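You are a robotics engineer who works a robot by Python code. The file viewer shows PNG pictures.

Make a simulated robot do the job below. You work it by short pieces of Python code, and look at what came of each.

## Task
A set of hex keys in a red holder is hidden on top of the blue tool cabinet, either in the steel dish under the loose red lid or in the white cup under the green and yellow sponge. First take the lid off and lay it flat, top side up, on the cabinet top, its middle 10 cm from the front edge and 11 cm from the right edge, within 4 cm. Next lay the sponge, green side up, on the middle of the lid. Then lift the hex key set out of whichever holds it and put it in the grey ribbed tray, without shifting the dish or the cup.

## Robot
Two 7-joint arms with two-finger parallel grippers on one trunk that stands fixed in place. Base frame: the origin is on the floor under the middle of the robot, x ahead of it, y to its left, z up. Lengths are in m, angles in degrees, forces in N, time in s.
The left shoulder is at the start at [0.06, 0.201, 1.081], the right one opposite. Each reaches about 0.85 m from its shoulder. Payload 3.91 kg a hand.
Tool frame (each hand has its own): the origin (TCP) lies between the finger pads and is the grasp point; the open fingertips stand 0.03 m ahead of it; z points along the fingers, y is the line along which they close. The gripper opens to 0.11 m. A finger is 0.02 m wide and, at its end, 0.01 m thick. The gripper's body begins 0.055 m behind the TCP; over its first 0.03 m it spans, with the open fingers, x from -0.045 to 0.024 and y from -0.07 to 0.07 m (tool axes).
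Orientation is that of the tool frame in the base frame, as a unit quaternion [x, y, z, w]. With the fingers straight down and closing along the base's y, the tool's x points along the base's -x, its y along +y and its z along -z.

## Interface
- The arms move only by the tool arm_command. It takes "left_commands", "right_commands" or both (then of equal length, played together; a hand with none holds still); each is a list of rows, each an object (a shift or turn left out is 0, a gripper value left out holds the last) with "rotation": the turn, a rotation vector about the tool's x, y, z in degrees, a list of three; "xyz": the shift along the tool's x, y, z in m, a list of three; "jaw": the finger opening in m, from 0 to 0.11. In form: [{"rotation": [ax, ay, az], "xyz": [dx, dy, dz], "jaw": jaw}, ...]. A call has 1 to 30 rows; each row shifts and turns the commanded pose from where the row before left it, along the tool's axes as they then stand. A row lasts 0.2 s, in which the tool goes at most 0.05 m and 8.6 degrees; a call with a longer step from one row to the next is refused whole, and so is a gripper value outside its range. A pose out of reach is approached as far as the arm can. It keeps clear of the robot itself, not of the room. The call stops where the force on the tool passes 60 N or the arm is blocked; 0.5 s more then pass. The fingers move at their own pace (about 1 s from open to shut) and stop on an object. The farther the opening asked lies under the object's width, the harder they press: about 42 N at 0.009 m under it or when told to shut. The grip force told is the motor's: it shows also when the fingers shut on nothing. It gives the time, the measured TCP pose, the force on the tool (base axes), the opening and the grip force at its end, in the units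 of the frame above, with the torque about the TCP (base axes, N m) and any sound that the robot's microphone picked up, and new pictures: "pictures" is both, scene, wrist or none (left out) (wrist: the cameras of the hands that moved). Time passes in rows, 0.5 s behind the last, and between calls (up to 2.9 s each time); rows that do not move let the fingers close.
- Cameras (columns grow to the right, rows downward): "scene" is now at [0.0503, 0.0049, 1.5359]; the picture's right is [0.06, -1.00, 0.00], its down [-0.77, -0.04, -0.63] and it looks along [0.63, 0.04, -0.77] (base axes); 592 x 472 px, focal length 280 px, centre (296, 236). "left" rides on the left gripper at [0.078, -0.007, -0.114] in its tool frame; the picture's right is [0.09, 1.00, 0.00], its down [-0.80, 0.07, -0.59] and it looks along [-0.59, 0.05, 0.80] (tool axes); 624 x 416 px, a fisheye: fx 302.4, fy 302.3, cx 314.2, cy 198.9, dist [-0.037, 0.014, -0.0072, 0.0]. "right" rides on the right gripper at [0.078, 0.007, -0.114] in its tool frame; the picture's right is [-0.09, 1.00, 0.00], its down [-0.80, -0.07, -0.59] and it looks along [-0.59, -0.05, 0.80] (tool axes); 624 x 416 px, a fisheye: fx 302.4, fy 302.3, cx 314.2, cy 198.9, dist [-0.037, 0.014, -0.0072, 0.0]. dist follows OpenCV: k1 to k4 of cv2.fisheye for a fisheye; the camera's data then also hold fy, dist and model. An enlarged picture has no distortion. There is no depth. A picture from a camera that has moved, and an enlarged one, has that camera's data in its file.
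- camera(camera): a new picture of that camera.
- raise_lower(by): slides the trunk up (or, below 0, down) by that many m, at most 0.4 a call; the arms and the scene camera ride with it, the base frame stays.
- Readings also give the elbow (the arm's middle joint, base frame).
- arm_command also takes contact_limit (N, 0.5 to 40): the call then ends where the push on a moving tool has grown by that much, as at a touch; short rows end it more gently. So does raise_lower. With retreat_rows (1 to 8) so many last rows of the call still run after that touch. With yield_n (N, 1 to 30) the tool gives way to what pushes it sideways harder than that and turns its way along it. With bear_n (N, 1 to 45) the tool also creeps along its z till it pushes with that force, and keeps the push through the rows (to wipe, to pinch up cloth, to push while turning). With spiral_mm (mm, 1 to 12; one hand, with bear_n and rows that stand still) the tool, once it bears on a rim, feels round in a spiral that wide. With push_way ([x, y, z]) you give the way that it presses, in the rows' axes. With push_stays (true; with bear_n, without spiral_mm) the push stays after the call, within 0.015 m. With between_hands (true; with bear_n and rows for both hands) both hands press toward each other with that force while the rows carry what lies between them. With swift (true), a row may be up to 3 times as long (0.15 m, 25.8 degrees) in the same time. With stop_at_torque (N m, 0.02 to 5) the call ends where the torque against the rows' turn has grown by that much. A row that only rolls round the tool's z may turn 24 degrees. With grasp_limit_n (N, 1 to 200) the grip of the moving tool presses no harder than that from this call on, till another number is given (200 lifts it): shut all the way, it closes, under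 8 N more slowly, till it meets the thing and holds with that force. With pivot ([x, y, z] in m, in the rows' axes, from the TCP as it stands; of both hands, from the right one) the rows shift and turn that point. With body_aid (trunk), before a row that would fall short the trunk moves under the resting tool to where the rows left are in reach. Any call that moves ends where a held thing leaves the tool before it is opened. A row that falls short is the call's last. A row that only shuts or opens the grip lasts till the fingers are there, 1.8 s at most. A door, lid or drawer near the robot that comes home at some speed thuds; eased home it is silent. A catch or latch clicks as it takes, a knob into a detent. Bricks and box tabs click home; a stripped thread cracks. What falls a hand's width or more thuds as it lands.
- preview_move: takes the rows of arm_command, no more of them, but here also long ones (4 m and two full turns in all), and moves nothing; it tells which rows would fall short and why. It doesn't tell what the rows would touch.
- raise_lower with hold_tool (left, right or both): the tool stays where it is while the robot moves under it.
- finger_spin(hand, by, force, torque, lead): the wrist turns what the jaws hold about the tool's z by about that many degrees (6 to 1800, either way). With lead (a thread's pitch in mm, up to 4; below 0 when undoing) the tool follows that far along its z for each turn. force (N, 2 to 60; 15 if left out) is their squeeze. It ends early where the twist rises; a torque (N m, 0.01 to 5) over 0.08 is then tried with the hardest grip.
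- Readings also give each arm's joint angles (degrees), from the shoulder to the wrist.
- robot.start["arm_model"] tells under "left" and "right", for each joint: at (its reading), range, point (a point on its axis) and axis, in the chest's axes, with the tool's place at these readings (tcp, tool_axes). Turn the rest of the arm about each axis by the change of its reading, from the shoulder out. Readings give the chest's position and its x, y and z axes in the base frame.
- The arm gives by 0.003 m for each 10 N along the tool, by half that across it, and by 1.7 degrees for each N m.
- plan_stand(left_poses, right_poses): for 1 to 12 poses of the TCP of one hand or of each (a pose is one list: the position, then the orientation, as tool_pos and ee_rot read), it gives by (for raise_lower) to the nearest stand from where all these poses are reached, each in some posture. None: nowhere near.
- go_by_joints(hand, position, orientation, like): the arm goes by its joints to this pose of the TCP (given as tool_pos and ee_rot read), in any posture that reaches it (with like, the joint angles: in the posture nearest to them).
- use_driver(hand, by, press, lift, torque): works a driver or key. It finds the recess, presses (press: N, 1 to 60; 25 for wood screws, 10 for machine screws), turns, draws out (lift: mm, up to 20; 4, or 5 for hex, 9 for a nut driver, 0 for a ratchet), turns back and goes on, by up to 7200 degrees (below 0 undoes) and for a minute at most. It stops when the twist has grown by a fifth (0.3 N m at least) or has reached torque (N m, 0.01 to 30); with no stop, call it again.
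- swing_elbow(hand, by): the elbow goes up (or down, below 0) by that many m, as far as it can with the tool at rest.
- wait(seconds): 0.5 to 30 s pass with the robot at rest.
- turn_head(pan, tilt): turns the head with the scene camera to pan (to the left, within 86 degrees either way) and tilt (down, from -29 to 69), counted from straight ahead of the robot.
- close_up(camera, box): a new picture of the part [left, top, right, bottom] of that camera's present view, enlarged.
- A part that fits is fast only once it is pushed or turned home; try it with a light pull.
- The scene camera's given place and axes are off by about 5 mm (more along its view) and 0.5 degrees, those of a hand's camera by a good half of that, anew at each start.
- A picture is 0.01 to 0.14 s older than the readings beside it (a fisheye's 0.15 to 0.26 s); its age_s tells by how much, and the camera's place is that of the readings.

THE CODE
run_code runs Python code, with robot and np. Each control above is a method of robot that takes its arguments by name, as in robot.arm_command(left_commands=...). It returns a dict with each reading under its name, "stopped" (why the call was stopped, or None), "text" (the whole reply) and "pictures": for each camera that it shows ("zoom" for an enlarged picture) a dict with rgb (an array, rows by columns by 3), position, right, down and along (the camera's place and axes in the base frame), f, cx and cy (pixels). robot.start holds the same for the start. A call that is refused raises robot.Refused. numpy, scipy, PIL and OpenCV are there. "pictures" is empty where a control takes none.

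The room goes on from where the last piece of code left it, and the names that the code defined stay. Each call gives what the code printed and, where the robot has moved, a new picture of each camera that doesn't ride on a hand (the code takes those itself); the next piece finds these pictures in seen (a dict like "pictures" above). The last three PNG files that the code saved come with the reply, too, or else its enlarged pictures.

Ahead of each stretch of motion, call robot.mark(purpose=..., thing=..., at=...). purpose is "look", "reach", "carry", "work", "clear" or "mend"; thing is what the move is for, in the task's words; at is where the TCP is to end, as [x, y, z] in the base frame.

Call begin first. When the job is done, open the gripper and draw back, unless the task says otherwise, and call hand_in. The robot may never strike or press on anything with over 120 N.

Request:
begin()

```text
The code runs in /workdir/runs/start0.
clock: 0.0
left_tool_pos: [0.3741, 0.2414, 1.2429]
left_ee_rot: [0.0, 1.0, -0.001, -0.001]
left_ft_force: [-0.1, -0.1, 0.5]
left_ft_torque: [-0.01, -0.01, -0.02]
left_gripper_width: 0.1101
left_grasp_force: 0.0
left_joint angles: [-10.8, 2.5, 5.2, 83.7, -19.7, 99.0, 13.8]
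left_elbow: [0.0743, 0.3143, 1.3983]
right_tool_pos: [0.3523, -0.1379, 1.2982]
right_ee_rot: [0.0, 1.0, 0.0, 0.001]
right_ft_force: [0.5, -0.1, 0.2]
right_ft_torque: [-0.01, -0.02, -0.02]
right_gripper_width: 0.1098
right_grasp_force: 0.0
right_joint angles: [-64.0, 8.9, -34.4, 74.8, -13.0, 107.4, 26.5]
right_elbow: [0.0817, -0.2706, 1.4123]
trunk travel left (down, up): [-0.525, 0.065]
chest position: [0.0006, -0.0004, 1.0813]
chest axes: [[1.0, 0.0, -0.0011], [0.0, 1.0, -0.0002], [0.0011, 0.0002, 1.0]]
head pan, tilt: [3.3, 50.6]
at 0 s; pictures: scene
```

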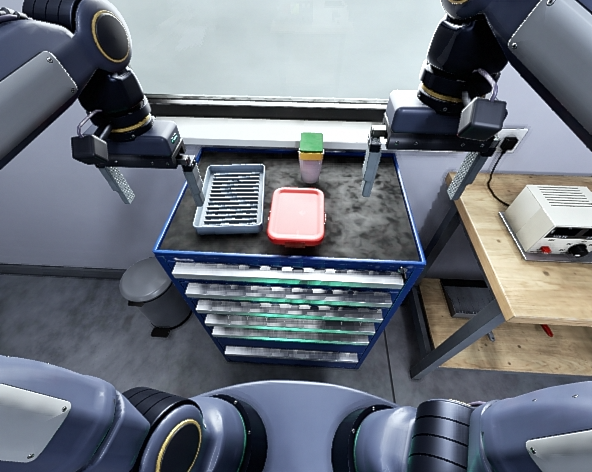

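```python
import numpy as np, json
from PIL import Image
print({k:(v if k not in('pictures','arm_model','text') else None) for k,v in robot.start.items()})
print(robot.start['arm_model'])
s=robot.start['pictures']['scene']
print({k:v for k,v in s.items() if k!='rgb'})
z=robot.close_up(camera='scene',box=[140,110,440,300])
Z0=z['pictures']['zoom']
print({k:v for k,v in Z0.items() if k!='rgb'}, Z0['rgb'].shape)
Image.fromarray(Z0['rgb']).save('z0.png')
L0=robot.camera(camera='left')['pictures']['left']
R0=robot.camera(camera='right')['pictures']['right']
Image.fromarray(L0['rgb']).save('l0.png');Image.fromarray(R0['rgb']).save('r0.png')
print({k:v for k,v in R0.items() if k!='rgb'})
```

```text
{'stopped': None, 'text': None, 'clock': 0.0, 'left_tool_pos': [0.3741, 0.2414, 1.2429], 'left_ee_rot': [0.0, 1.0, -0.001, -0.001], 'left_ft_force': [-0.1, -0.1, 0.5], 'left_ft_torque': [-0.01, -0.01, -0.02], 'left_gripper_width': 0.1101, 'left_grasp_force': 0.0, 'left_joint angles': [-10.8, 2.5, 5.2, 83.7, -19.7, 99.0, 13.8], 'left_elbow': [0.0743, 0.3143, 1.3983], 'right_tool_pos': [0.3523, -0.1379, 1.2982], 'right_ee_rot': [0.0, 1.0, 0.0, 0.001], 'right_ft_force': [0.5, -0.1, 0.2], 'right_ft_torque': [-0.01, -0.02, -0.02], 'right_gripper_width': 0.1098, 'right_grasp_force': 0.0, 'right_joint angles': [-64.0, 8.9, -34.4, 74.8, -13.0, 107.4, 26.5], 'right_elbow': [0.0817, -0.2706, 1.4123], 'trunk travel left (down, up)': [-0.525, 0.065], 'chest position': [0.0006, -0.0004, 1.0813], 'chest axes': [[1.0, 0.0, -0.0011], [0.0, 1.0, -0.0002], [0.0011, 0.0002, 1.0]], 'head pan, tilt': [3.3, 50.6], 'pictures': None, 'arm_model': None}
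{'left': {'at': [-10.81, 2.47, 5.22, 83.71, -19.72, 99.04, 13.8], 'range': [[-129.0, 129.0], [-84.0, 118.0], [-147.0, 147.0], [2.0, 152.0], [-164.0, 164.0], [-115.0, 115.0], [-172.0, 172.0]], 'point': [[0.059, 0.146, -0.1509], [0.0588, 0.2011, 0.0003], [0.063, 0.2351, 0.0958], [0.0727, 0.3143, 0.3185], [0.1685, 0.2908, 0.3343], [0.3719, 0.2408, 0.3679], [0.372, 0.2408, 0.2979]], 'axis': [[-0.0011, 0.3427, 0.9395], [0.1879, 0.9228, -0.3364], [-0.0412, -0.3348, -0.9414], [0.2765, 0.9016, -0.3327], [-0.9589, 0.2357, -0.1582], [0.2386, 0.9711, 0.0006], [-0.0012, -0.0003, 1.0]], 'slides': [False, False, False, False, False, False, False], 'tcp': [0.3721, 0.2408, 0.1629], 'tool_axes': [[-1.0, 0.0001, -0.0012], [0.0001, 1.0, 0.0003], [0.0012, 0.0003, -1.0]]}, 'right': {'at': [-63.95, 8.95, -34.4, 74.75, -12.98, 107.43, 26.54], 'range': [[-129.0, 129.0], [-84.0, 118.0], [-147.0, 147.0], [2.0, 152.0], [-164.0, 164.0], [-115.0, 115.0], [-172.0, 172.0]], 'point': [[0.059, -0.1465, -0.1509], [0.0588, -0.2017, 0.0002], [0.0656, -0.2227, 0.0992], [0.0815, -0.2719, 0.3301], [0.1666, -0.2293, 0.3602], [0.3475, -0.1388, 0.4242], [0.3477, -0.1388, 0.3542]], 'axis': [[0.0011, 0.3431, -0.9393], [-0.8986, 0.4125, 0.1497], [0.0672, -0.2077, 0.9759], [-0.4964, 0.8415, 0.2133], [0.8527, 0.4266, 0.3016], [-0.4472, 0.8944, -0.0008], [0.0022, 0.0002, -1.0]], 'slides': [False, False, False, False, False, False, False], 'tcp': [0.348, -0.1388, 0.2192], 'tool_axes': [[-1.0, -0.0004, -0.0022], [-0.0004, 1.0, 0.0002], [0.0022, 0.0002, -1.0]]}}
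{'position': array([0.0503, 0.0049, 1.5359]), 'right': array([ 5.770e-02, -9.983e-01,  2.000e-04]), 'down': array([-0.7722, -0.0447, -0.6338]), 'along': array([ 0.6328,  0.0364, -0.7735]), 'f': 279.5, 'cx': 296.0, 'cy': 236.0, 'age_s': 0.031}
{'position': array([0.0503, 0.0049, 1.5359]), 'right': array([ 5.770e-02, -9.983e-01,  2.000e-04]), 'down': array([-0.7722, -0.0447, -0.6338]), 'along': array([ 0.6328,  0.0364, -0.7735]), 'f': 551.5, 'cx': 307.8, 'cy': 297.2, 'age_s': 0.031} (472, 592, 3)
{'position': array([ 0.2719, -0.1309,  1.4108]), 'right': array([ 8.800e-02,  9.962e-01, -5.000e-04]), 'down': array([ 0.8001, -0.0704,  0.5958]), 'along': array([ 0.5934, -0.0529, -0.8032]), 'f': 302.4, 'cx': 314.2, 'cy': 198.9, 'fy': 302.3, 'dist': array([-0.037 ,  0.014 , -0.0072,  0.    ]), 'model': 'fisheye', 'age_s': 0.199}
at 0 s; pictures: z0.png, l0.png, r0.png
```

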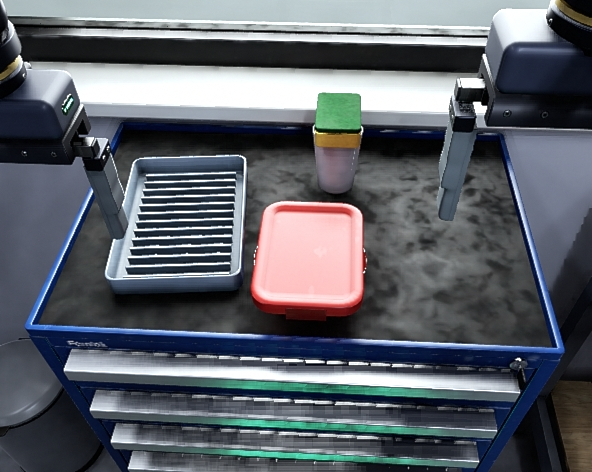

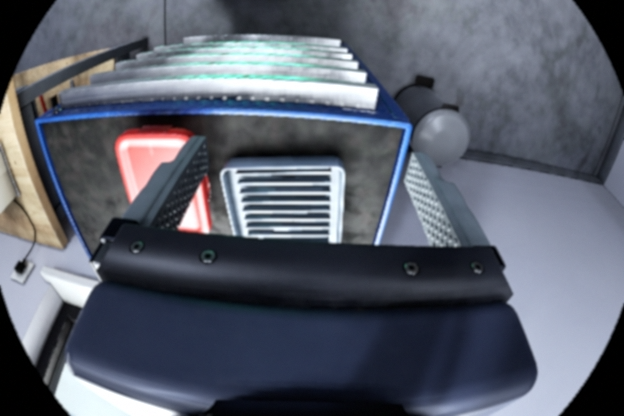

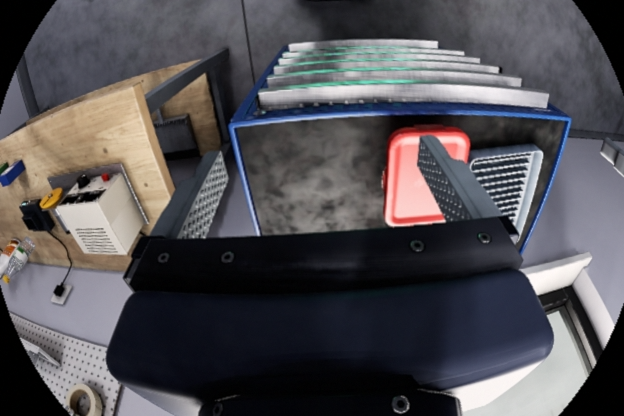

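```python
import cv2
from scipy.spatial.transform import Rotation as Rot
def ray(c,u,v):
    if c.get('model')=='fisheye':
        K=np.array([[c['f'],0,c['cx']],[0,c['fy'],c['cy']],[0,0,1]])
        p=cv2.fisheye.undistortPoints(np.array([[[u,v]]],float),K,np.array(c['dist'],float))[0,0]
    else:
        p=[(u-c['cx'])/c['f'],(v-c['cy'])/c['f']]
    d=p[0]*np.array(c['right'])+p[1]*np.array(c['down'])+np.array(c['along'])
    return np.array(c['position']),d/np.linalg.norm(d)
def onz(c,u,v,z):
    o,d=ray(c,u,v); return o+d*(z-o[2])/d[2]
def tri(*obs):
    A=np.zeros((3,3));b=np.zeros(3);rs=[ray(*x) for x in obs]
    for o,d in rs:
        M=np.eye(3)-np.outer(d,d);A+=M;b+=M@o
    p=np.linalg.solve(A,b)
    return p,[round(float(np.linalg.norm(np.cross(p-o,d))),4) for o,d in rs]
def proj(c,P):
    q=np.array(P)-np.array(c['position']);x,y,z=q@c['right'],q@c['down'],q@c['along']
    if c.get('model')=='fisheye':
        r=np.hypot(x,y);t=np.arctan2(r,z);k=c['dist'];td=t*(1+k[0]*t**2+k[1]*t**4+k[2]*t**6+k[3]*t**8)
        return np.array([c['cx']+c['f']*td*x/r,c['cy']+c['fy']*td*y/r])
    return np.array([c['cx']+c['f']*x/z,c['cy']+c['f']*y/z])
def zoom(cam,box,name):
    z=robot.close_up(camera=cam,box=box)['pictures']['zoom'];Image.fromarray(z['rgb']).save(name);return z
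np.set_printoptions(precision=4,suppress=True)
S0=s
Zlid=zoom('scene',[248,172,348,260],'a.png')
Zcup=zoom('scene',[270,120,355,195],'b.png')
Zr=zoom('right',[360,100,500,240],'c.png')
print({k:v for k,v in Zr.items() if k!='rgb'})
print(tri((Z0,27,326),(L0,411,124),(R0,571,117)))
print(tri((Z0,564,349),(L0,37,121),(R0,230,124)))
```

```text
{'position': array([ 0.2719, -0.1309,  1.4108]), 'right': array([ 0.088 ,  0.9962, -0.0005]), 'down': array([ 0.8001, -0.0704,  0.5958]), 'along': array([ 0.5934, -0.0529, -0.8032]), 'f': 1037.7, 'cx': -159.2, 'cy': 437.2, 'age_s': 0.199}
(array([0.4366, 0.3802, 0.9748]), [0.0044, 0.0024, 0.0033])
(array([ 0.4396, -0.281 ,  0.9759]), [0.0052, 0.0024, 0.0048])
at 0 s; pictures: a.png, b.png, c.png
```

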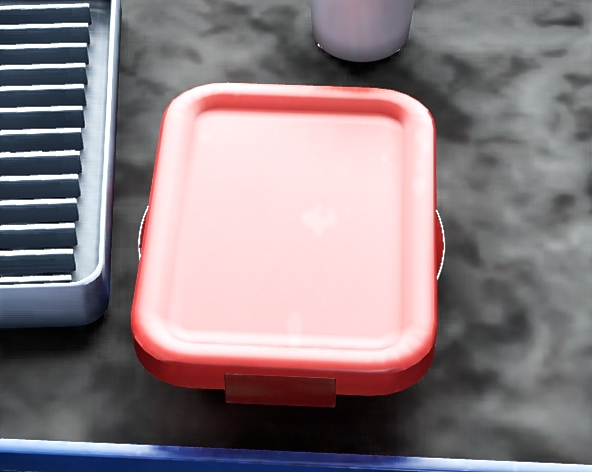

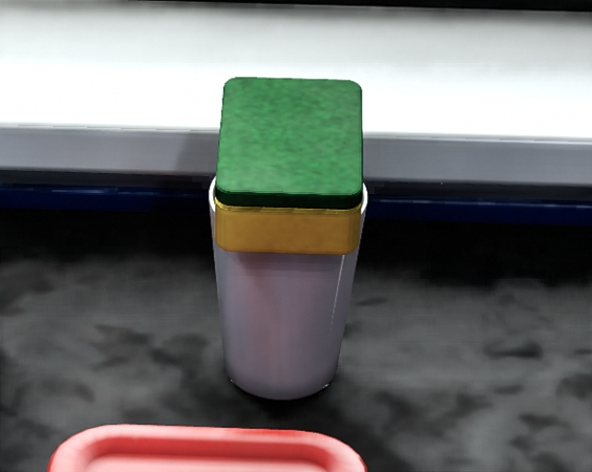

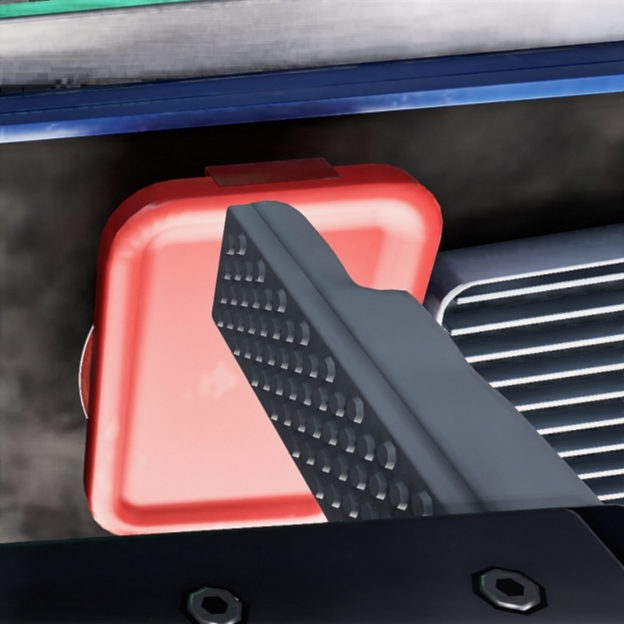

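```python
Zl=zoom('left',[100,105,240,245],'a.png')
Zr2=zoom('right',[215,95,285,165],'b.png')
Zs2=zoom('scene',[370,215,440,285],'c.png')
```

```text
at 0 s; pictures: a.png, b.png, c.png
```

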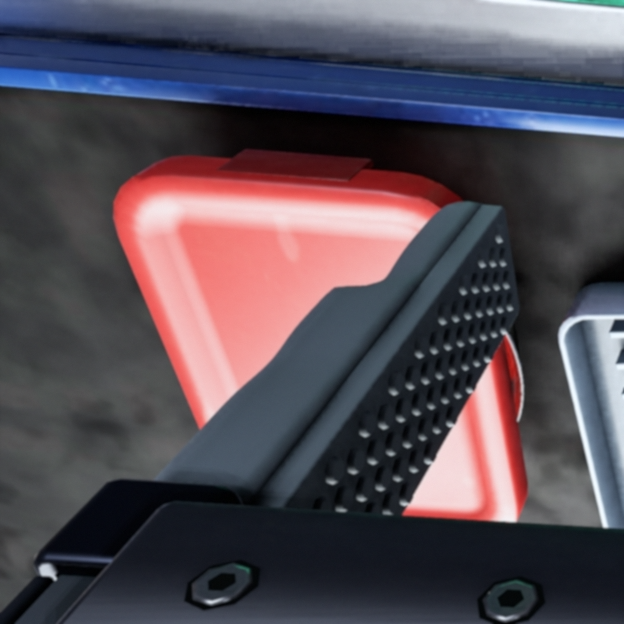

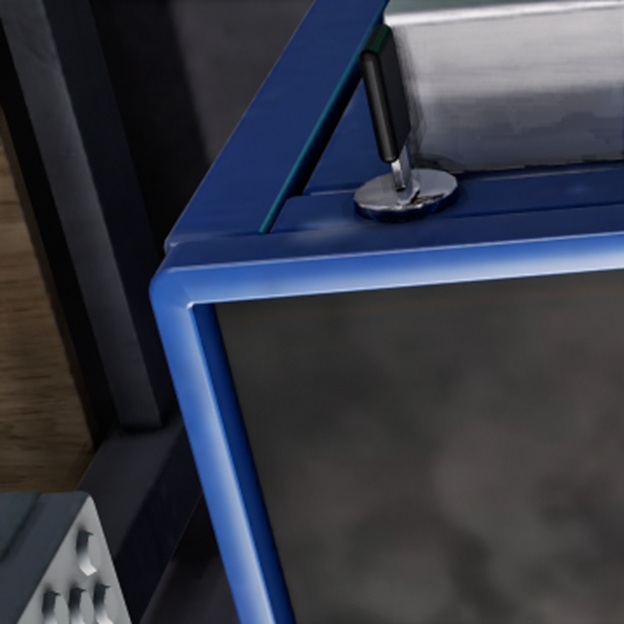

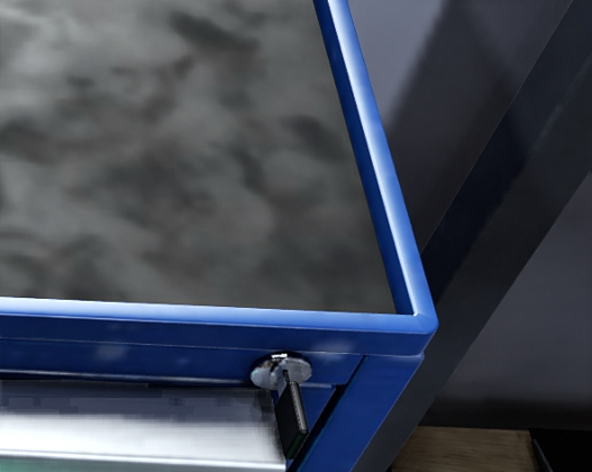

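```python
Zl2=zoom('left',[15,95,75,155],'a.png')
Zl3=zoom('left',[380,95,440,155],'b.png')
Zs3=zoom('scene',[140,215,210,271],'c.png')
print('rim inner corner R',tri((Zs2,415,316),(Zr2,188,305)))
print('tab bottom R',tri((Zlid,335,407),(Zr,205,166),(Zl,246,149)))
print('tab bottom L',tri((Zlid,225,403),(Zr,324,157),(Zl,372,159)))
print('tab top R',tri((Zlid,335,378),(Zr,218,186),(Zl,222,170)))
print('tab top L',tri((Zlid,225,375),(Zr,340,176),(Zl,349,181)))
print('spot',tri((Zlid,318,218),(Zr,218,380)))
print('spot2',tri((Zlid,294,325),(Zl,288,245)))
```

```text
rim inner corner R (array([ 0.4362, -0.2709,  0.9894]), [0.0002, 0.0002])
tab bottom R (array([0.4521, 0.0054, 0.9989]), [0.0017, 0.0018, 0.0004])
tab bottom L (array([0.4521, 0.0542, 0.9986]), [0.0016, 0.0016, 0.0001])
tab top R (array([0.4533, 0.0058, 1.0175]), [0.0022, 0.0022, 0.0004])
tab top L (array([0.4527, 0.0535, 1.018 ]), [0.0017, 0.002, 0.0004])
spot (array([0.5449, 0.0166, 1.0223]), [0.0028, 0.0028])
spot2 (array([0.4803, 0.0259, 1.0229]), [0.0003, 0.0003])
at 0 s; pictures: a.png, b.png, c.png
```

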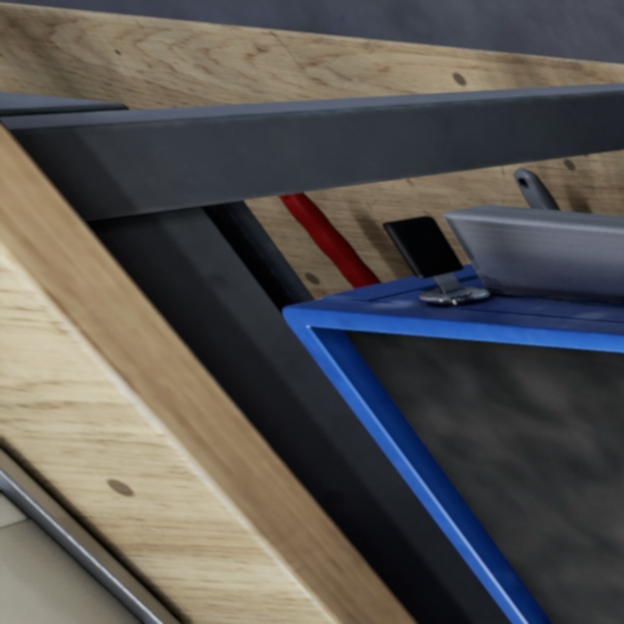

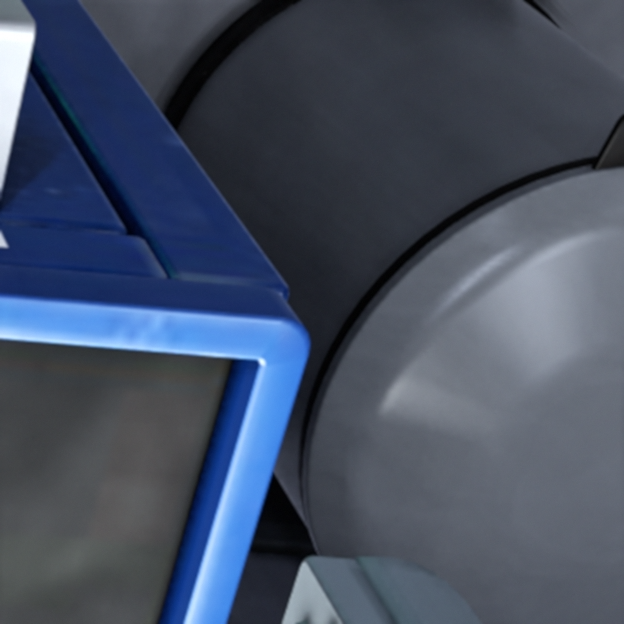

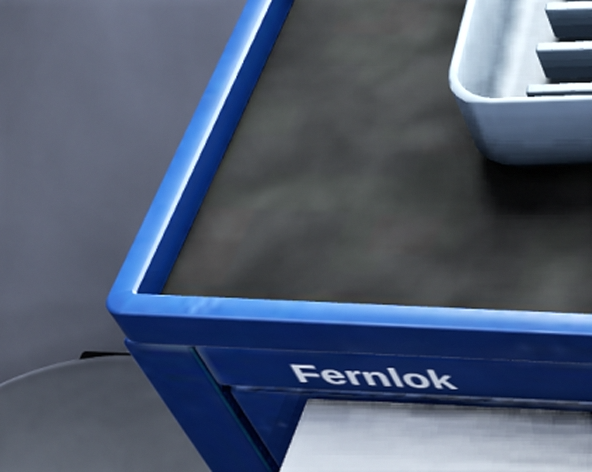

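```python
print('rim inner corner R',tri((Zs2,415,316),(Zr2,188,305),(Zl2,307,326)))
print('rim inner corner L',tri((Zs3,134,293),(Zl3,262,361)))
# floor edge of mat
for z in (0.965,0.97,0.975,0.98):
    print(z,'R', onz(Zs2,395,313,z),onz(Zs2,315,0,z),'|',onz(Zr2,214,304,z),onz(Zl2,350,332,z),'L',onz(Zs3,174,294,z),onz(Zl3,232,359,z))
print('rim top')
for uv in [(415,316),(330,0)]: print(onz(Zs2,*uv,0.987))
for uv in [(27,326),(564,349),(122,124),(503,133)]: print(onz(Z0,*uv,0.987))
print('lid')
for z in (1.018,1.025,1.03):
  print(z,[onz(Zlid,*uv,z) for uv in [(131,320),(160,125),(435,125),(437,330),(300,84),(290,372)]])
print('dish',[onz(Zlid,*uv,1.0) for uv in [(139,243),(444,245),(148,207),(437,210),(438,279)]])
print('dish edge',tri((Zlid,444,245),(Zr,79,375)), tri((Zlid,437,210),(Zr,88,418)),tri((Zlid,438,279),(Zr,93,327)))
print('cup base',[onz(Zcup,*uv,0.975) for uv in [(228,378),(336,380),(281,400)]])
```

```text
rim inner corner R (array([ 0.4424, -0.2751,  0.9789]), [0.0014, 0.0019, 0.0011])
rim inner corner L (array([0.4404, 0.3743, 0.9807]), [0.0004, 0.0004])
0.965 R [ 0.4543 -0.2764  0.965 ] [ 0.6119 -0.278   0.965 ] | [ 0.4461 -0.2736  0.965 ] [ 0.4499 -0.2763  0.965 ] L [0.452  0.3723 0.965 ] [0.4463 0.3752 0.965 ]
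0.97 R [ 0.4508 -0.2739  0.97  ] [ 0.6069 -0.2755  0.97  ] | [ 0.4441 -0.272   0.97  ] [ 0.4479 -0.2697  0.97  ] L [0.4485 0.3691 0.97  ] [0.4444 0.3733 0.97  ]
0.975 R [ 0.4472 -0.2715  0.975 ] [ 0.602  -0.2731  0.975 ] | [ 0.4422 -0.2704  0.975 ] [ 0.446  -0.2632  0.975 ] L [0.445  0.3659 0.975 ] [0.4424 0.3715 0.975 ]
0.98 R [ 0.4437 -0.269   0.98  ] [ 0.5971 -0.2706  0.98  ] | [ 0.4402 -0.2688  0.98  ] [ 0.444  -0.2566  0.98  ] L [0.4414 0.3627 0.98  ] [0.4405 0.3697 0.98  ]
rim top
[ 0.4379 -0.2723  0.987 ]
[ 0.5906 -0.2731  0.987 ]
[0.4334 0.3739 0.987 ]
[ 0.4372 -0.2795  0.987 ]
[0.868  0.3744 0.987 ]
[ 0.8793 -0.2801  0.987 ]
lid
1.018 [array([0.4836, 0.0997, 1.018 ]), array([0.6132, 0.101 , 1.018 ]), array([ 0.6213, -0.0383,  1.018 ]), array([ 0.4857, -0.0384,  1.018 ]), array([0.6486, 0.0317, 1.018 ]), array([0.4578, 0.0263, 1.018 ])]
1.025 [array([0.4777, 0.0985, 1.025 ]), array([0.6056, 0.0997, 1.025 ]), array([ 0.6136, -0.0377,  1.025 ]), array([ 0.4798, -0.0378,  1.025 ]), array([0.6405, 0.0313, 1.025 ]), array([0.4523, 0.026 , 1.025 ])]
1.03 [array([0.4735, 0.0975, 1.03  ]), array([0.6002, 0.0987, 1.03  ]), array([ 0.6081, -0.0373,  1.03  ]), array([ 0.4756, -0.0374,  1.03  ]), array([0.6348, 0.0311, 1.03  ]), array([0.4484, 0.0258, 1.03  ])]
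dish [array([0.5479, 0.1052, 1.    ]), array([ 0.5552, -0.0437,  1.    ]), array([0.5726, 0.1036, 1.    ]), array([ 0.5789, -0.0404,  1.    ]), array([ 0.5327, -0.0406,  1.    ])]
dish edge (array([ 0.544 , -0.0437,  1.0097]), [0.0017, 0.0017]) (array([ 0.5658, -0.0397,  1.0124]), [0.0006, 0.0006]) (array([ 0.5141, -0.0402,  1.0181]), [0.0022, 0.0022])
cup base [array([0.7343, 0.0266, 0.975 ]), array([ 0.7358, -0.0266,  0.975 ]), array([0.7192, 0.0001, 0.975 ])]
at 0 s; pictures: none, as the robot has not moved
```

```python
Za=zoom('right',[378,118,438,178],'a.png')
Zb=zoom('right',[375,175,435,235],'b.png')
Zc=zoom('scene',[240,205,300,253],'c.png')
```

```text
at 0 s; pictures: a.png, b.png, c.png
```

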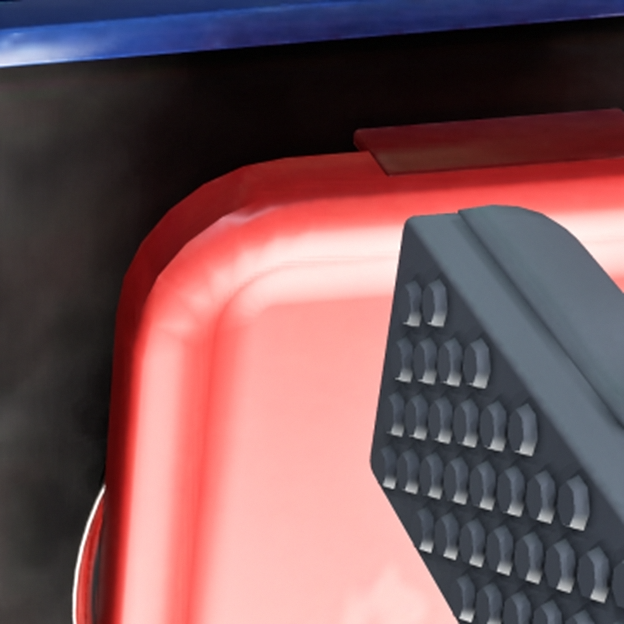

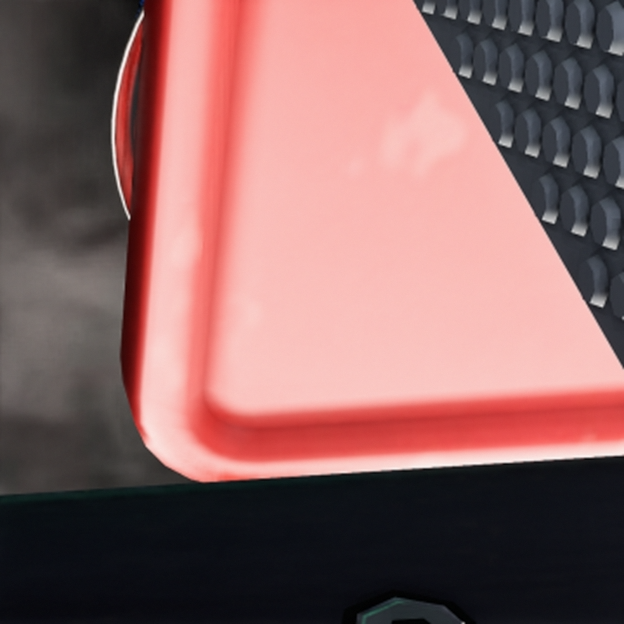

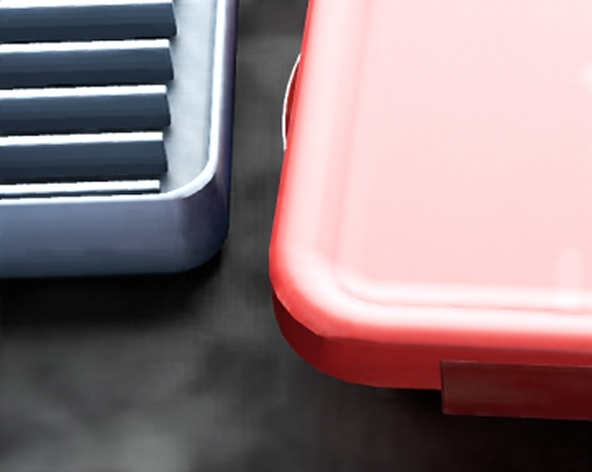

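```python
from scipy.optimize import least_squares
from scipy.spatial.transform import Slerp
from scipy.interpolate import CubicSpline, PchipInterpolator
print('tray corner', tri((Zc,190,190),(Zl,567,320)), tri((Zc,190,190),(Zr,448,295)))
for z in (1.0,1.005,1.01):
    print(z,[onz(Z0,*uv,z) for uv in [(106,274),(242,272),(246,157),(133,158)]], onz(Zc,222,150,z),onz(Zc,229,0,z))
print('tray foot',onz(Zc,100,274,0.969), onz(Zc,100,201,1.005))
for z in (1.07,1.08,1.09,1.1):
    print(z,onz(Zcup,209,195,z),onz(Zcup,368,197,z))
print('cup base',[onz(Zcup,*uv,0.969) for uv in [(228,378),(336,380),(281,400)]])
state=dict(robot.start)
def upd(r):
    for k,v in r.items():
        if k not in('pictures','text'): state[k]=v
    return r
def pose(h): return np.array(state[h+'_tool_pos'],float),Rot.from_quat(state[h+'_ee_rot'])
def R_of(yaw=0,tilt=0):
    # fingers down, camera toward the robot; tilt leans the fingertips away from the camera side; yaw about base z
    return Rot.from_euler('z',yaw,degrees=True)*Rot.from_euler('y',-tilt,degrees=True)*Rot.from_quat([0,1,0,0])
def path(p0,R0,wps,n,ease=True):
    # wps: list of (pos,Rot); a smooth curve through them, n rows
    P=np.array([p0]+[w[0] for w in wps]);Rs=[R0]+[w[1] for w in wps]
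    d=[max(np.linalg.norm(P[i+1]-P[i]),(Rs[i].inv()*Rs[i+1]).magnitude()*0.33,1e-4) for i in range(len(P)-1)]
    s=np.r_[0,np.cumsum(d)];s/=s[-1]
    f=PchipInterpolator(s,P);sl=Slerp(s,Rot.concatenate(Rs))
    if ease:
        k=np.arange(n)+0.5;ramp=max(1.0,min(3.0,n/3));v=np.minimum(1,np.minimum(k,n-k)/ramp)
    else: v=np.ones(n)
    t=np.clip(np.cumsum(v)/v.sum(),0,1)
    return [(f(x),sl(x)) for x in t]
def rows(p0,R0,ps,jaw=None):
    out=[];p,R=p0,R0
    for i,(q,Q) in enumerate(ps):
        r={'xyz':[float(x) for x in R.inv().apply(q-p)],'rotation':[float(x) for x in (R.inv()*Q).as_rotvec(degrees=True)]}
        if jaw is not None:
            j=jaw[i] if hasattr(jaw,'__len__') else jaw
            if j is not None: r['jaw']=float(j)
        out.append(r);p,R=q,Q
    return out
def plan(h,wps,n,jaw=None,ease=True):
    p,R=pose(h);rs=rows(p,R,path(p,R,wps,n,ease),jaw)
    print(h,'max step',round(max(np.linalg.norm(r['xyz']) for r in rs),4),round(max(np.linalg.norm(r['rotation']) for r in rs),2))
    return rs
RL=R_of(-90);RR=R_of(90)
print(RL.as_matrix().round(2),RR.as_matrix().round(2))
cx,cy=0.546,0.031
wl=[(np.array([cx,cy+0.092,1.11]),RL),(np.array([cx,cy+0.086,1.042]),RL),(np.array([cx,cy+0.078,1.042]),RL),(np.array([cx,cy+0.078,1.07]),RL),(np.array([0.55,-0.17+0.078,1.07]),RL),(np.array([0.55,-0.17+0.078,1.005]),RL)]
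wr=[(np.array([cx,cy-0.092,1.11]),RR),(np.array([cx,cy-0.086,1.042]),RR),(np.array([cx,cy-0.078,1.042]),RR),(np.array([cx,cy-0.078,1.07]),RR),(np.array([0.55,-0.17-0.078,1.07]),RR),(np.array([0.55,-0.17-0.078,1.005]),RR)]
pv=robot.preview_move(left_commands=rows(*pose('left'),wl),right_commands=rows(*pose('right'),wr))
print(pv['text'])
```

```text
tray corner (array([0.5169, 0.1257, 1.0047]), [0.0007, 0.0007]) (array([0.5289, 0.1278, 0.9893]), [0.0021, 0.0021])
1.0 [array([0.5125, 0.2945, 1.    ]), array([0.5262, 0.1183, 1.    ]), array([0.7702, 0.1446, 1.    ]), array([0.7572, 0.3229, 1.    ])] [0.5365 0.1202 1.    ] [0.5926 0.1258 1.    ]
1.005 [array([0.5082, 0.2918, 1.005 ]), array([0.5218, 0.1172, 1.005 ]), array([0.7635, 0.1433, 1.005 ]), array([0.7506, 0.3199, 1.005 ])] [0.5319 0.1191 1.005 ] [0.5876 0.1246 1.005 ]
1.01 [array([0.5039, 0.2891, 1.01  ]), array([0.5173, 0.1162, 1.01  ]), array([0.7567, 0.142 , 1.01  ]), array([0.744, 0.317, 1.01 ])] [0.5274 0.118  1.01  ] [0.5825 0.1235 1.01  ]
tray foot [0.5177 0.1536 0.969 ] [0.5124 0.1481 1.005 ]
1.07 [0.7469 0.0374 1.07  ] [ 0.7495 -0.035   1.07  ]
1.08 [0.7319 0.0367 1.08  ] [ 0.7345 -0.0342  1.08  ]
1.09 [0.717 0.036 1.09 ] [ 0.7195 -0.0333  1.09  ]
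1.1 [0.702  0.0353 1.1   ] [ 0.7045 -0.0325  1.1   ]
cup base [array([0.7416, 0.0268, 0.969 ]), array([ 0.7432, -0.0269,  0.969 ]), array([0.7263, 0.    , 0.969 ])]
[[-0.  1.  0.]
 [ 1.  0.  0.]
 [ 0.  0. -1.]] [[-0. -1.  0.]
 [-1.  0.  0.]
 [-0.  0. -1.]]
every row is in reach
at 0 s; pictures: scene
```

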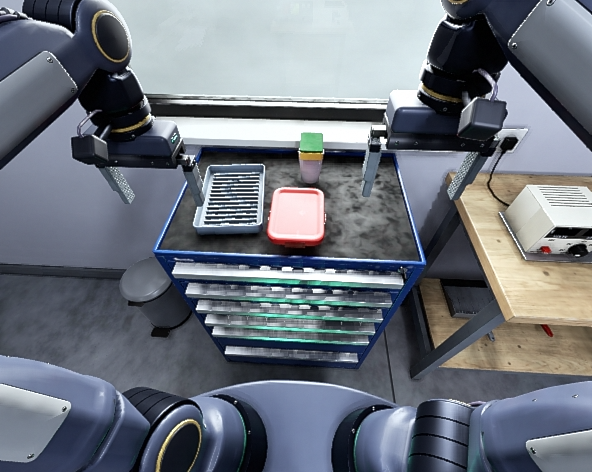

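```python
robot.mark(purpose='reach',thing='red lid',at=[cx,cy-0.088,1.042])
a=plan('left',[(np.array([cx,cy+0.092,1.10]),RL)],15,jaw=0.085)
b=plan('right',[(np.array([cx,cy-0.092,1.10]),RR)],15,jaw=0.085)
r=upd(robot.arm_command(left_commands=a,right_commands=b))
print(r['text'])
L1=robot.camera(camera='left')['pictures']['left'];R1=robot.camera(camera='right')['pictures']['right']
Image.fromarray(L1['rgb']).save('l.png');Image.fromarray(R1['rgb']).save('r.png')
```

```text
left max step 0.0211 7.5
right max step 0.024 7.5
clock: 4.2
left_tool_pos: [0.546, 0.1225, 1.1009]
left_ee_rot: [0.707, 0.708, 0.0, -0.001]
left_ft_force: [-0.4, -0.7, 0.6]
left_ft_torque: [0.02, -0.01, -0.03]
left_gripper_width: 0.0849
left_grasp_force: 0.1
left_joint angles: [-8.5, 38.2, 16.0, 67.9, -28.8, 84.0, -62.6]
left_elbow: [0.2666, 0.2643, 1.3429]
right_tool_pos: [0.5425, -0.0618, 1.1033]
right_ee_rot: [-0.706, 0.708, 0.001, -0.002]
right_ft_force: [-0.9, -0.4, 0.5]
right_ft_torque: [0.01, 0.01, -0.01]
right_gripper_width: 0.0852
right_grasp_force: 0.1
right_joint angles: [-33.1, 42.5, -17.9, 64.5, -7.0, 81.2, -69.3]
right_elbow: [0.2518, -0.1675, 1.3576]
left joints allow a turn about the tool's z of: [120.0, -280.0]
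right joints allow a turn about the tool's z of: [270.0, -110.0]
trunk travel left (down, up): [-0.525, 0.065]
chest position: [0.0029, 0.0008, 1.0803]
chest axes: [[1.0, 0.0, -0.0024], [0.0, 1.0, -0.0003], [0.0024, 0.0003, 1.0]]
head pan, tilt: [3.3, 50.6]
at 4 s; pictures: scene, l.png, r.png
```

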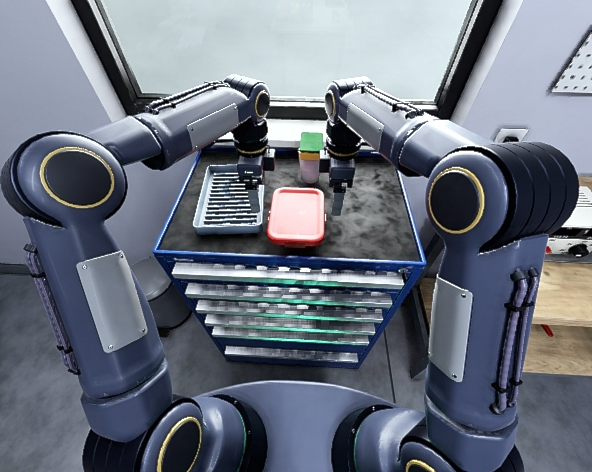

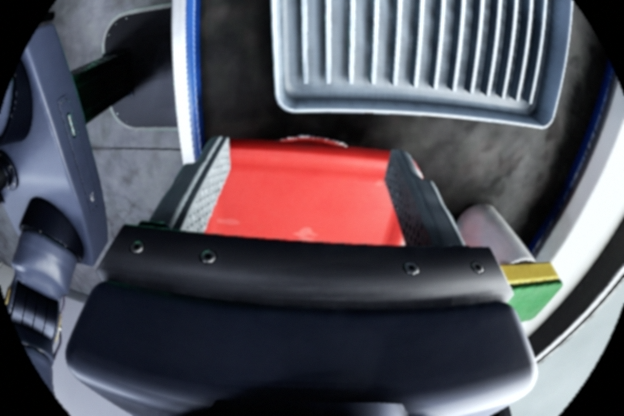

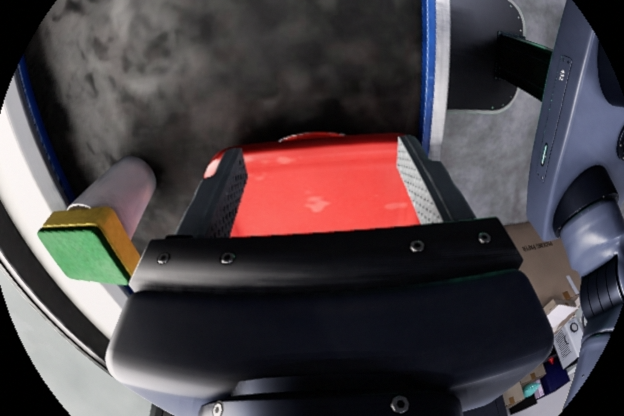

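```python
S1=seen['scene']
ZL1=zoom('left',[215,85,415,285],'a.png')
ZR1=zoom('right',[215,80,415,280],'b.png')
ZR1s=zoom('right',[25,145,175,295],'c.png')
```

```text
at 4 s; pictures: a.png, b.png, c.png
```

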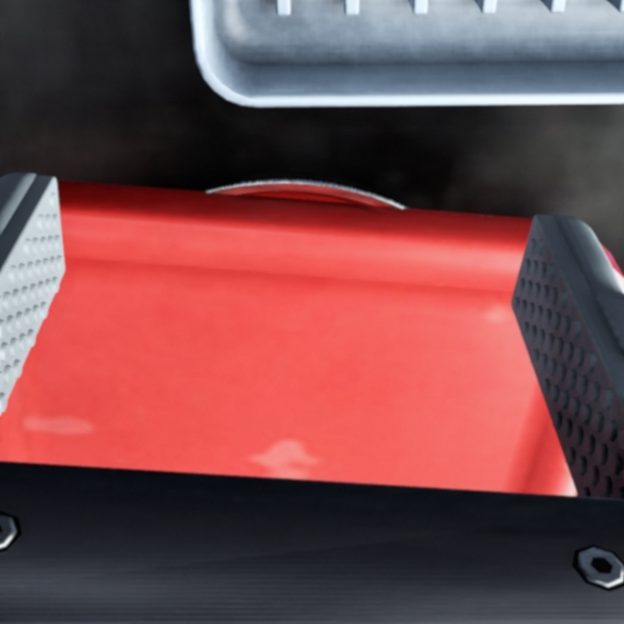

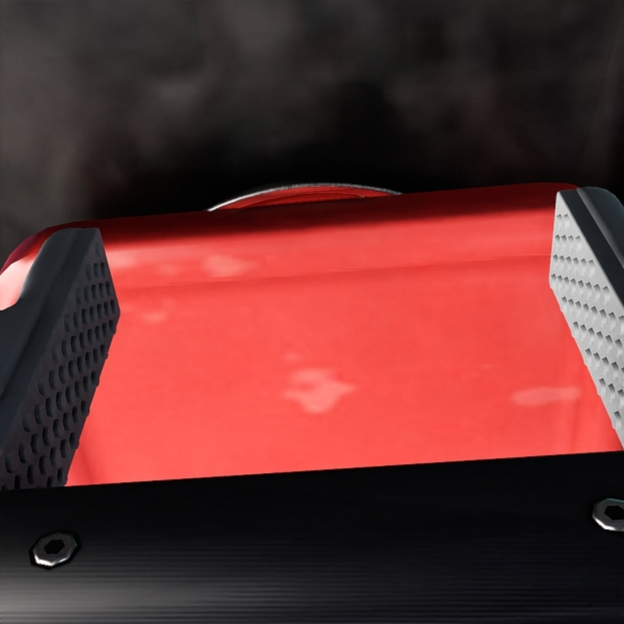

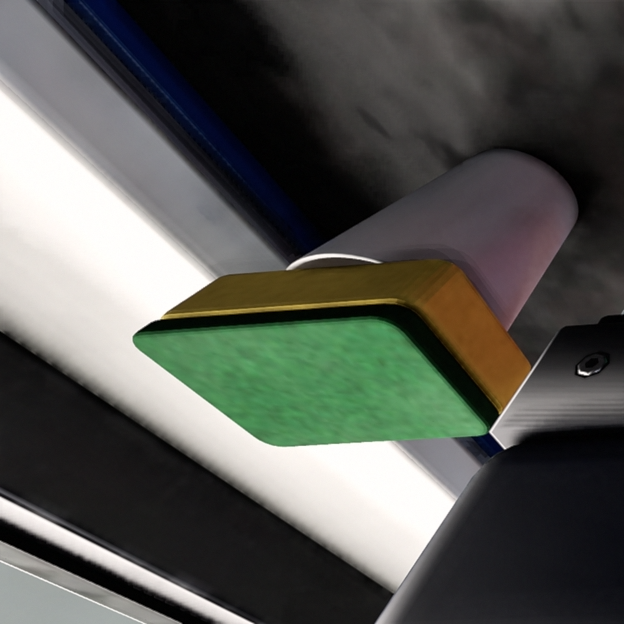

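```python
ZL1s=zoom('left',[445,195,575,325],'a.png')
ZL1d=zoom('left',[265,90,365,190],'b.png')
ZR1d=zoom('right',[262,90,362,190],'c.png')
```

```text
at 4 s; pictures: a.png, b.png, c.png
```

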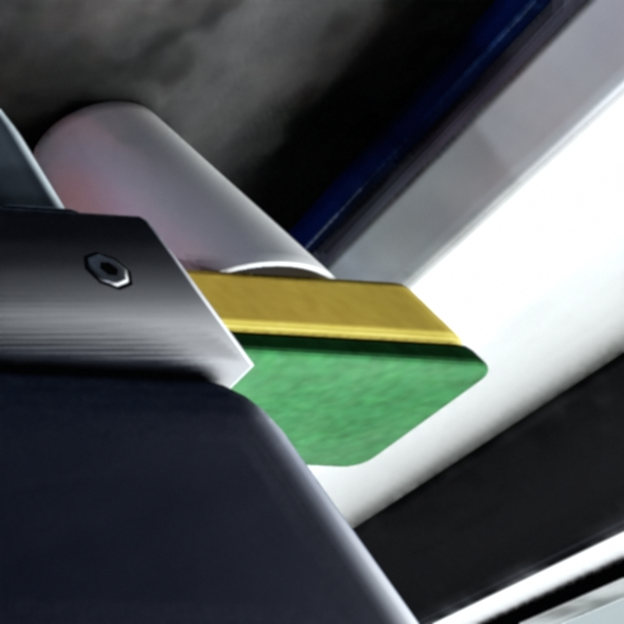

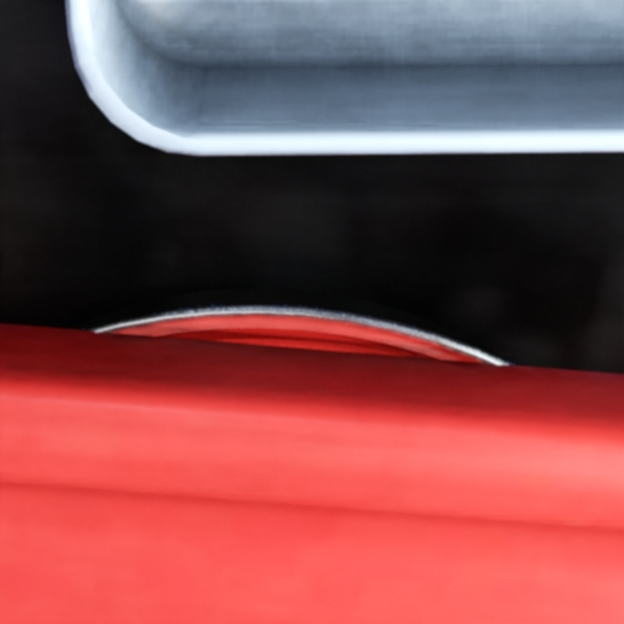

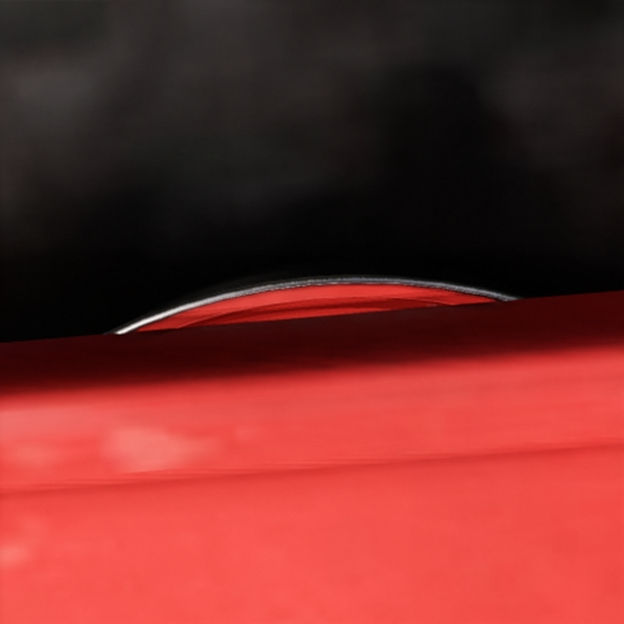

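```python
print('spot',tri((ZL1,286,458),(ZR1,318,390)),tri((ZL1,286,458),(ZR1,318,390),(Zlid,318,218),(Zr,218,380)))
print('spot2',tri((ZL1,58,425),(ZR1,546,396)))
print('R back',tri((ZR1d,113,335),(Zb,130,218)),tri((ZR1d,113,335),(Zlid,437,210)))
print('R front',tri((ZR1d,523,298),(Za,105,485)))
print('L front',tri((ZL1d,92,331),(Zl,505,330)))
for z in (1.005,1.008,1.011):
    print(z,'L',onz(ZL1d,92,331,z),onz(ZL1d,510,365,z),onz(ZL1d,280,305,z),onz(ZL1,60,182,z),onz(ZL1,530,219,z))
    print(z,'R',onz(ZR1d,113,335,z),onz(ZR1d,523,298,z),onz(ZR1d,330,275,z),onz(ZR1,100,220,z),onz(ZR1,540,183,z))
for z in (1.0,1.005,1.01): print('tray',z,onz(ZL1,250,106,z),onz(ZL1,620,104,z),onz(L1,545,127,z))
print('tray corner',tri((ZL1,222,92),(Zc,210,182),(Zl,560,327)))
print('tray back corner',tri((L1,550,124),(Z0,245,156)))
print('sponge FR',tri((Zcup,362,193),(ZR1s,390,317)))
print('sponge BR',tri((Zcup,361,82),(ZR1s,132,338),(ZL1s,355,466)))
print('sponge BL',tri((Zcup,225,78),(ZR1s,272,446),(ZL1s,488,369)))
print('sponge FL',tri((Zcup,216,191),(ZR1s,492,432)))
print('sponge FR bottom',tri((Zcup,358,252),(ZR1s,452,261)))
```

```text
spot (array([0.5475, 0.0159, 1.0147]), [0.0003, 0.0003]) (array([0.5481, 0.0169, 1.0168]), [0.0007, 0.0023, 0.0042, 0.0019])
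spot2 (array([0.4785, 0.0242, 1.0155]), [0.0008, 0.0008])
R back (array([ 0.5732, -0.0382,  1.001 ]), [0.0004, 0.0004]) (array([ 0.5725, -0.0403,  1.0059]), [0.0006, 0.0006])
R front (array([ 0.5192, -0.0393,  1.0041]), [0.0009, 0.0009])
L front (array([0.5204, 0.1012, 1.0093]), [0.0009, 0.0009])
1.005 L [0.52   0.1001 1.005 ] [0.574  0.1002 1.005 ] [0.5436 0.1058 1.005 ] [0.482  0.0995 1.005 ] [0.6074 0.1    1.005 ]
1.005 R [ 0.5723 -0.0404  1.005 ] [ 0.519  -0.0406  1.005 ] [ 0.5434 -0.0461  1.005 ] [ 0.6017 -0.0405  1.005 ] [ 0.483  -0.0401  1.005 ]
1.008 L [0.5203 0.1016 1.008 ] [0.5735 0.1016 1.008 ] [0.5436 0.1072 1.008 ] [0.4828 0.101  1.008 ] [0.6064 0.1014 1.008 ]
1.008 R [ 0.5718 -0.0418  1.008 ] [ 0.5193 -0.042   1.008 ] [ 0.5433 -0.0474  1.008 ] [ 0.6008 -0.0419  1.008 ] [ 0.4838 -0.0415  1.008 ]
1.011 L [0.5205 0.103  1.011 ] [0.573  0.1031 1.011 ] [0.5435 0.1086 1.011 ] [0.4836 0.1024 1.011 ] [0.6055 0.1028 1.011 ]
1.011 R [ 0.5713 -0.0432  1.011 ] [ 0.5195 -0.0434  1.011 ] [ 0.5432 -0.0487  1.011 ] [ 0.5998 -0.0433  1.011 ] [ 0.4845 -0.0429  1.011 ]
tray 1.0 [0.5305 0.1225 1.    ] [0.624  0.1314 1.    ] [0.7619 0.1477 1.    ]
tray 1.005 [0.5307 0.1243 1.005 ] [0.622 0.133 1.005] [0.7567 0.149  1.005 ]
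tray 1.01 [0.5309 0.1261 1.01  ] [0.62   0.1346 1.01  ] [0.7515 0.1502 1.01  ]
tray corner (array([0.5237, 0.1226, 0.9997]), [0.0026, 0.0015, 0.0016])
tray back corner (array([0.7801, 0.1491, 0.9916]), [0.0025, 0.0025])
sponge FR (array([ 0.71  , -0.0306,  1.093 ]), [0.0044, 0.0044])
sponge BR (array([ 0.7997, -0.03  ,  1.093 ]), [0.0038, 0.0045, 0.0008])
sponge BL (array([0.8   , 0.0314, 1.0929]), [0.004, 0.0044, 0.0013])
sponge FL (array([0.7125, 0.0326, 1.0905]), [0.0038, 0.0038])
sponge FR bottom (array([ 0.7065, -0.0314,  1.0661]), [0.0039, 0.0039])
at 4 s; pictures: none, as the robot has not moved
```

```python
for h,Z,obs in (('right',ZR1,[(99,228),(121,315),(556,190),(550,285)]),('left',ZL1,[(56,177),(66,272),(535,215),(511,304)])):
    p,R=pose(h);w=state[h+'_gripper_width']/2
    for (x,y),o in zip([(0.01,-w),(-0.01,-w),(0.01,w),(-0.01,w)],obs):
        print(h,proj(Z,p+R.apply([x,y,0.03])).round(1),o)
feat={
 'rimR':[('s',Zs2,415,316),('r',Zr2,188,305),('l',Zl2,307,326)],
 'rimL':[('s',Zs3,134,293),('l',Zl3,262,361)],
 'tabBR':[('s',Zlid,335,407),('r',Zr,205,166),('l',Zl,246,149)],
 'tabBL':[('s',Zlid,225,403),('r',Zr,324,157),('l',Zl,372,159)],
 'tabTR':[('s',Zlid,335,378),('r',Zr,218,186),('l',Zl,222,170)],
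 'tabTL':[('s',Zlid,225,375),('r',Zr,340,176),('l',Zl,349,181)],
 'spot':[('l',ZL1,286,458),('r',ZR1,318,390),('s',Zlid,318,218),('r',Zr,218,380)],
 'spot2':[('l',ZL1,58,425),('r',ZR1,546,396),('s',Zlid,294,325),('l',Zl,286,240)],
 'Rback':[('r',ZR1d,113,335),('r',Zb,130,218),('s',Zlid,437,210)],
 'Rfront':[('r',ZR1d,523,298),('r',Za,105,485),('s',Zlid,438,279)],
 'Lfront':[('l',ZL1d,92,331),('l',Zl,505,330)],
 'spFR':[('s',Zcup,360,192),('r',ZR1s,385,318)],
 'spBR':[('s',Zcup,360,82),('r',ZR1s,134,338),('l',ZL1s,355,465)],
 'spBL':[('s',Zcup,226,79),('r',ZR1s,272,445),('l',ZL1s,487,369)],
 'spFL':[('s',Zcup,218,190),('r',ZR1s,490,432)],
 'spFRb':[('s',Zcup,358,252),('r',ZR1s,452,261)],
 'trayc':[('l',ZL1,222,92),('s',Zc,210,182),('l',Zl,560,327)],
}
def corr(c,e):
    c=dict(c);M=np.array([c['right'],c['down'],c['along']]).T
    c['position']=np.array(c['position'])+M@e[:3];M=M@Rot.from_rotvec(e[3:]).as_matrix()
    c['right'],c['down'],c['along']=M.T;return c
def ba(feat,extra=[]):
    names=list(feat);X0=np.array([tri(*[o[1:] for o in feat[n]])[0] for n in names])
    def res(x):
        E=dict(s=x[:6],l=x[6:12],r=x[12:18]);X=x[18:].reshape(-1,3);out=[]
        out+=list(E['s']/[.004,.004,.007,.007,.007,.007])
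        for k in 'lr': out+=list(E[k]/[.002,.002,.004,.004,.004,.004])
        for n,P in zip(names,X):
            for k,c,u,v in feat[n]:
                cc=corr(c,E[k]);dist=np.linalg.norm(P-cc['position'])
                out+=list((proj(cc,P)-[u,v])/c['f']*dist/0.001)
        for k,c,u,v,P in extra:
            cc=corr(c,E[k]);dist=np.linalg.norm(P-cc['position'])
            out+=list((proj(cc,P)-[u,v])/c['f']*dist/0.001)
        return np.array(out)
    s=least_squares(res,np.r_[np.zeros(18),X0.ravel()],loss='soft_l1',f_scale=2)
    x=s.x;print('rms',np.sqrt(np.mean(s.fun**2)))
    return dict(s=x[:6],l=x[6:12],r=x[12:18]),dict(zip(names,x[18:].reshape(-1,3)))
E,X=ba(feat)
print(E)
for k,v in X.items(): print(k,v)
```

```text
right [ 76.3 223. ] (99, 228)
right [101.7 314.1] (121, 315)
right [541.8 184.5] (556, 190)
right [534.3 280.9] (550, 285)
left [ 79.5 178. ] (56, 177)
left [ 86.9 274.3] (66, 272)
left [545.7 215.5] (535, 215)
left [520.3 306.6] (511, 304)
rms 0.44487548647009095
{'s': array([-0.    ,  0.0021,  0.001 , -0.0029,  0.0001,  0.0015]), 'l': array([ 0.0011, -0.0005,  0.0032,  0.0012,  0.0012,  0.0027]), 'r': array([-0.001 ,  0.0014, -0.0024, -0.0004, -0.0008, -0.0014])}
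rimR [ 0.4454 -0.2799  0.9691]
rimL [0.4447 0.38   0.9688]
tabBR [0.4538 0.0059 0.9925]
tabBL [0.4536 0.0551 0.9929]
tabTR [0.455  0.0063 1.0114]
tabTL [0.4542 0.0545 1.0126]
spot [0.5489 0.0175 1.0148]
spot2 [0.4802 0.0257 1.0161]
Rback [ 0.574  -0.039   1.0016]
Rfront [ 0.5201 -0.04    1.0067]
Lfront [0.5218 0.1013 1.0054]
spFR [ 0.7121 -0.0299  1.0914]
spBR [ 0.7988 -0.0296  1.0919]
spBL [0.7989 0.0303 1.0921]
spFL [0.7116 0.0315 1.0909]
spFRb [ 0.7077 -0.031   1.0641]
trayc [0.5249 0.1225 0.9939]
at 4 s; pictures: none, as the robot has not moved
```

```python
cx,cy=0.5465,0.030
a=plan('left',[(np.array([cx,cy+0.085,1.034]),RL)],5)
b=plan('right',[(np.array([cx,cy-0.085,1.034]),RR)],5)
r=upd(robot.arm_command(left_commands=a,right_commands=b))
print(r['text'])
L2=robot.camera(camera='left')['pictures']['left'];R2=robot.camera(camera='right')['pictures']['right']
ZL2=zoom('left',[195,85,435,265],'a.png')
ZR2=zoom('right',[195,85,435,265],'b.png')
ZS2=zoom('scene',[240,160,360,256],'c.png')
```

```text
left max step 0.0198 0.04
right max step 0.0205 0.09
clock: 5.6
left_tool_pos: [0.5456, 0.1155, 1.0323]
left_ee_rot: [0.707, 0.708, 0.001, -0.002]
left_ft_force: [0.3, 0.4, 0.0]
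left_ft_torque: [0.01, 0.01, -0.01]
left_gripper_width: 0.0849
left_grasp_force: 0.1
left_joint angles: [-7.0, 41.6, 14.8, 75.0, -30.3, 73.8, -60.1]
left_elbow: [0.2829, 0.2624, 1.3265]
right_tool_pos: [0.5466, -0.0547, 1.0321]
right_ee_rot: [0.709, -0.705, 0.002, -0.002]
right_ft_force: [-0.1, -0.4, 0.6]
right_ft_torque: [0.02, 0.0, 0.0]
right_gripper_width: 0.0852
right_grasp_force: 0.1
right_joint angles: [-31.2, 46.3, -17.0, 71.3, -7.3, 70.1, -68.9]
right_elbow: [0.2666, -0.1659, 1.3433]
left joints allow a turn about the tool's z of: [120.0, -280.0]
right joints allow a turn about the tool's z of: [280.0, -120.0]
trunk travel left (down, up): [-0.525, 0.065]
chest position: [0.0029, 0.0008, 1.0803]
chest axes: [[1.0, 0.0, -0.0024], [0.0, 1.0, -0.0003], [0.0024, 0.0003, 1.0]]
head pan, tilt: [3.3, 50.6]
at 6 s; pictures: scene, a.png, b.png, c.png
```

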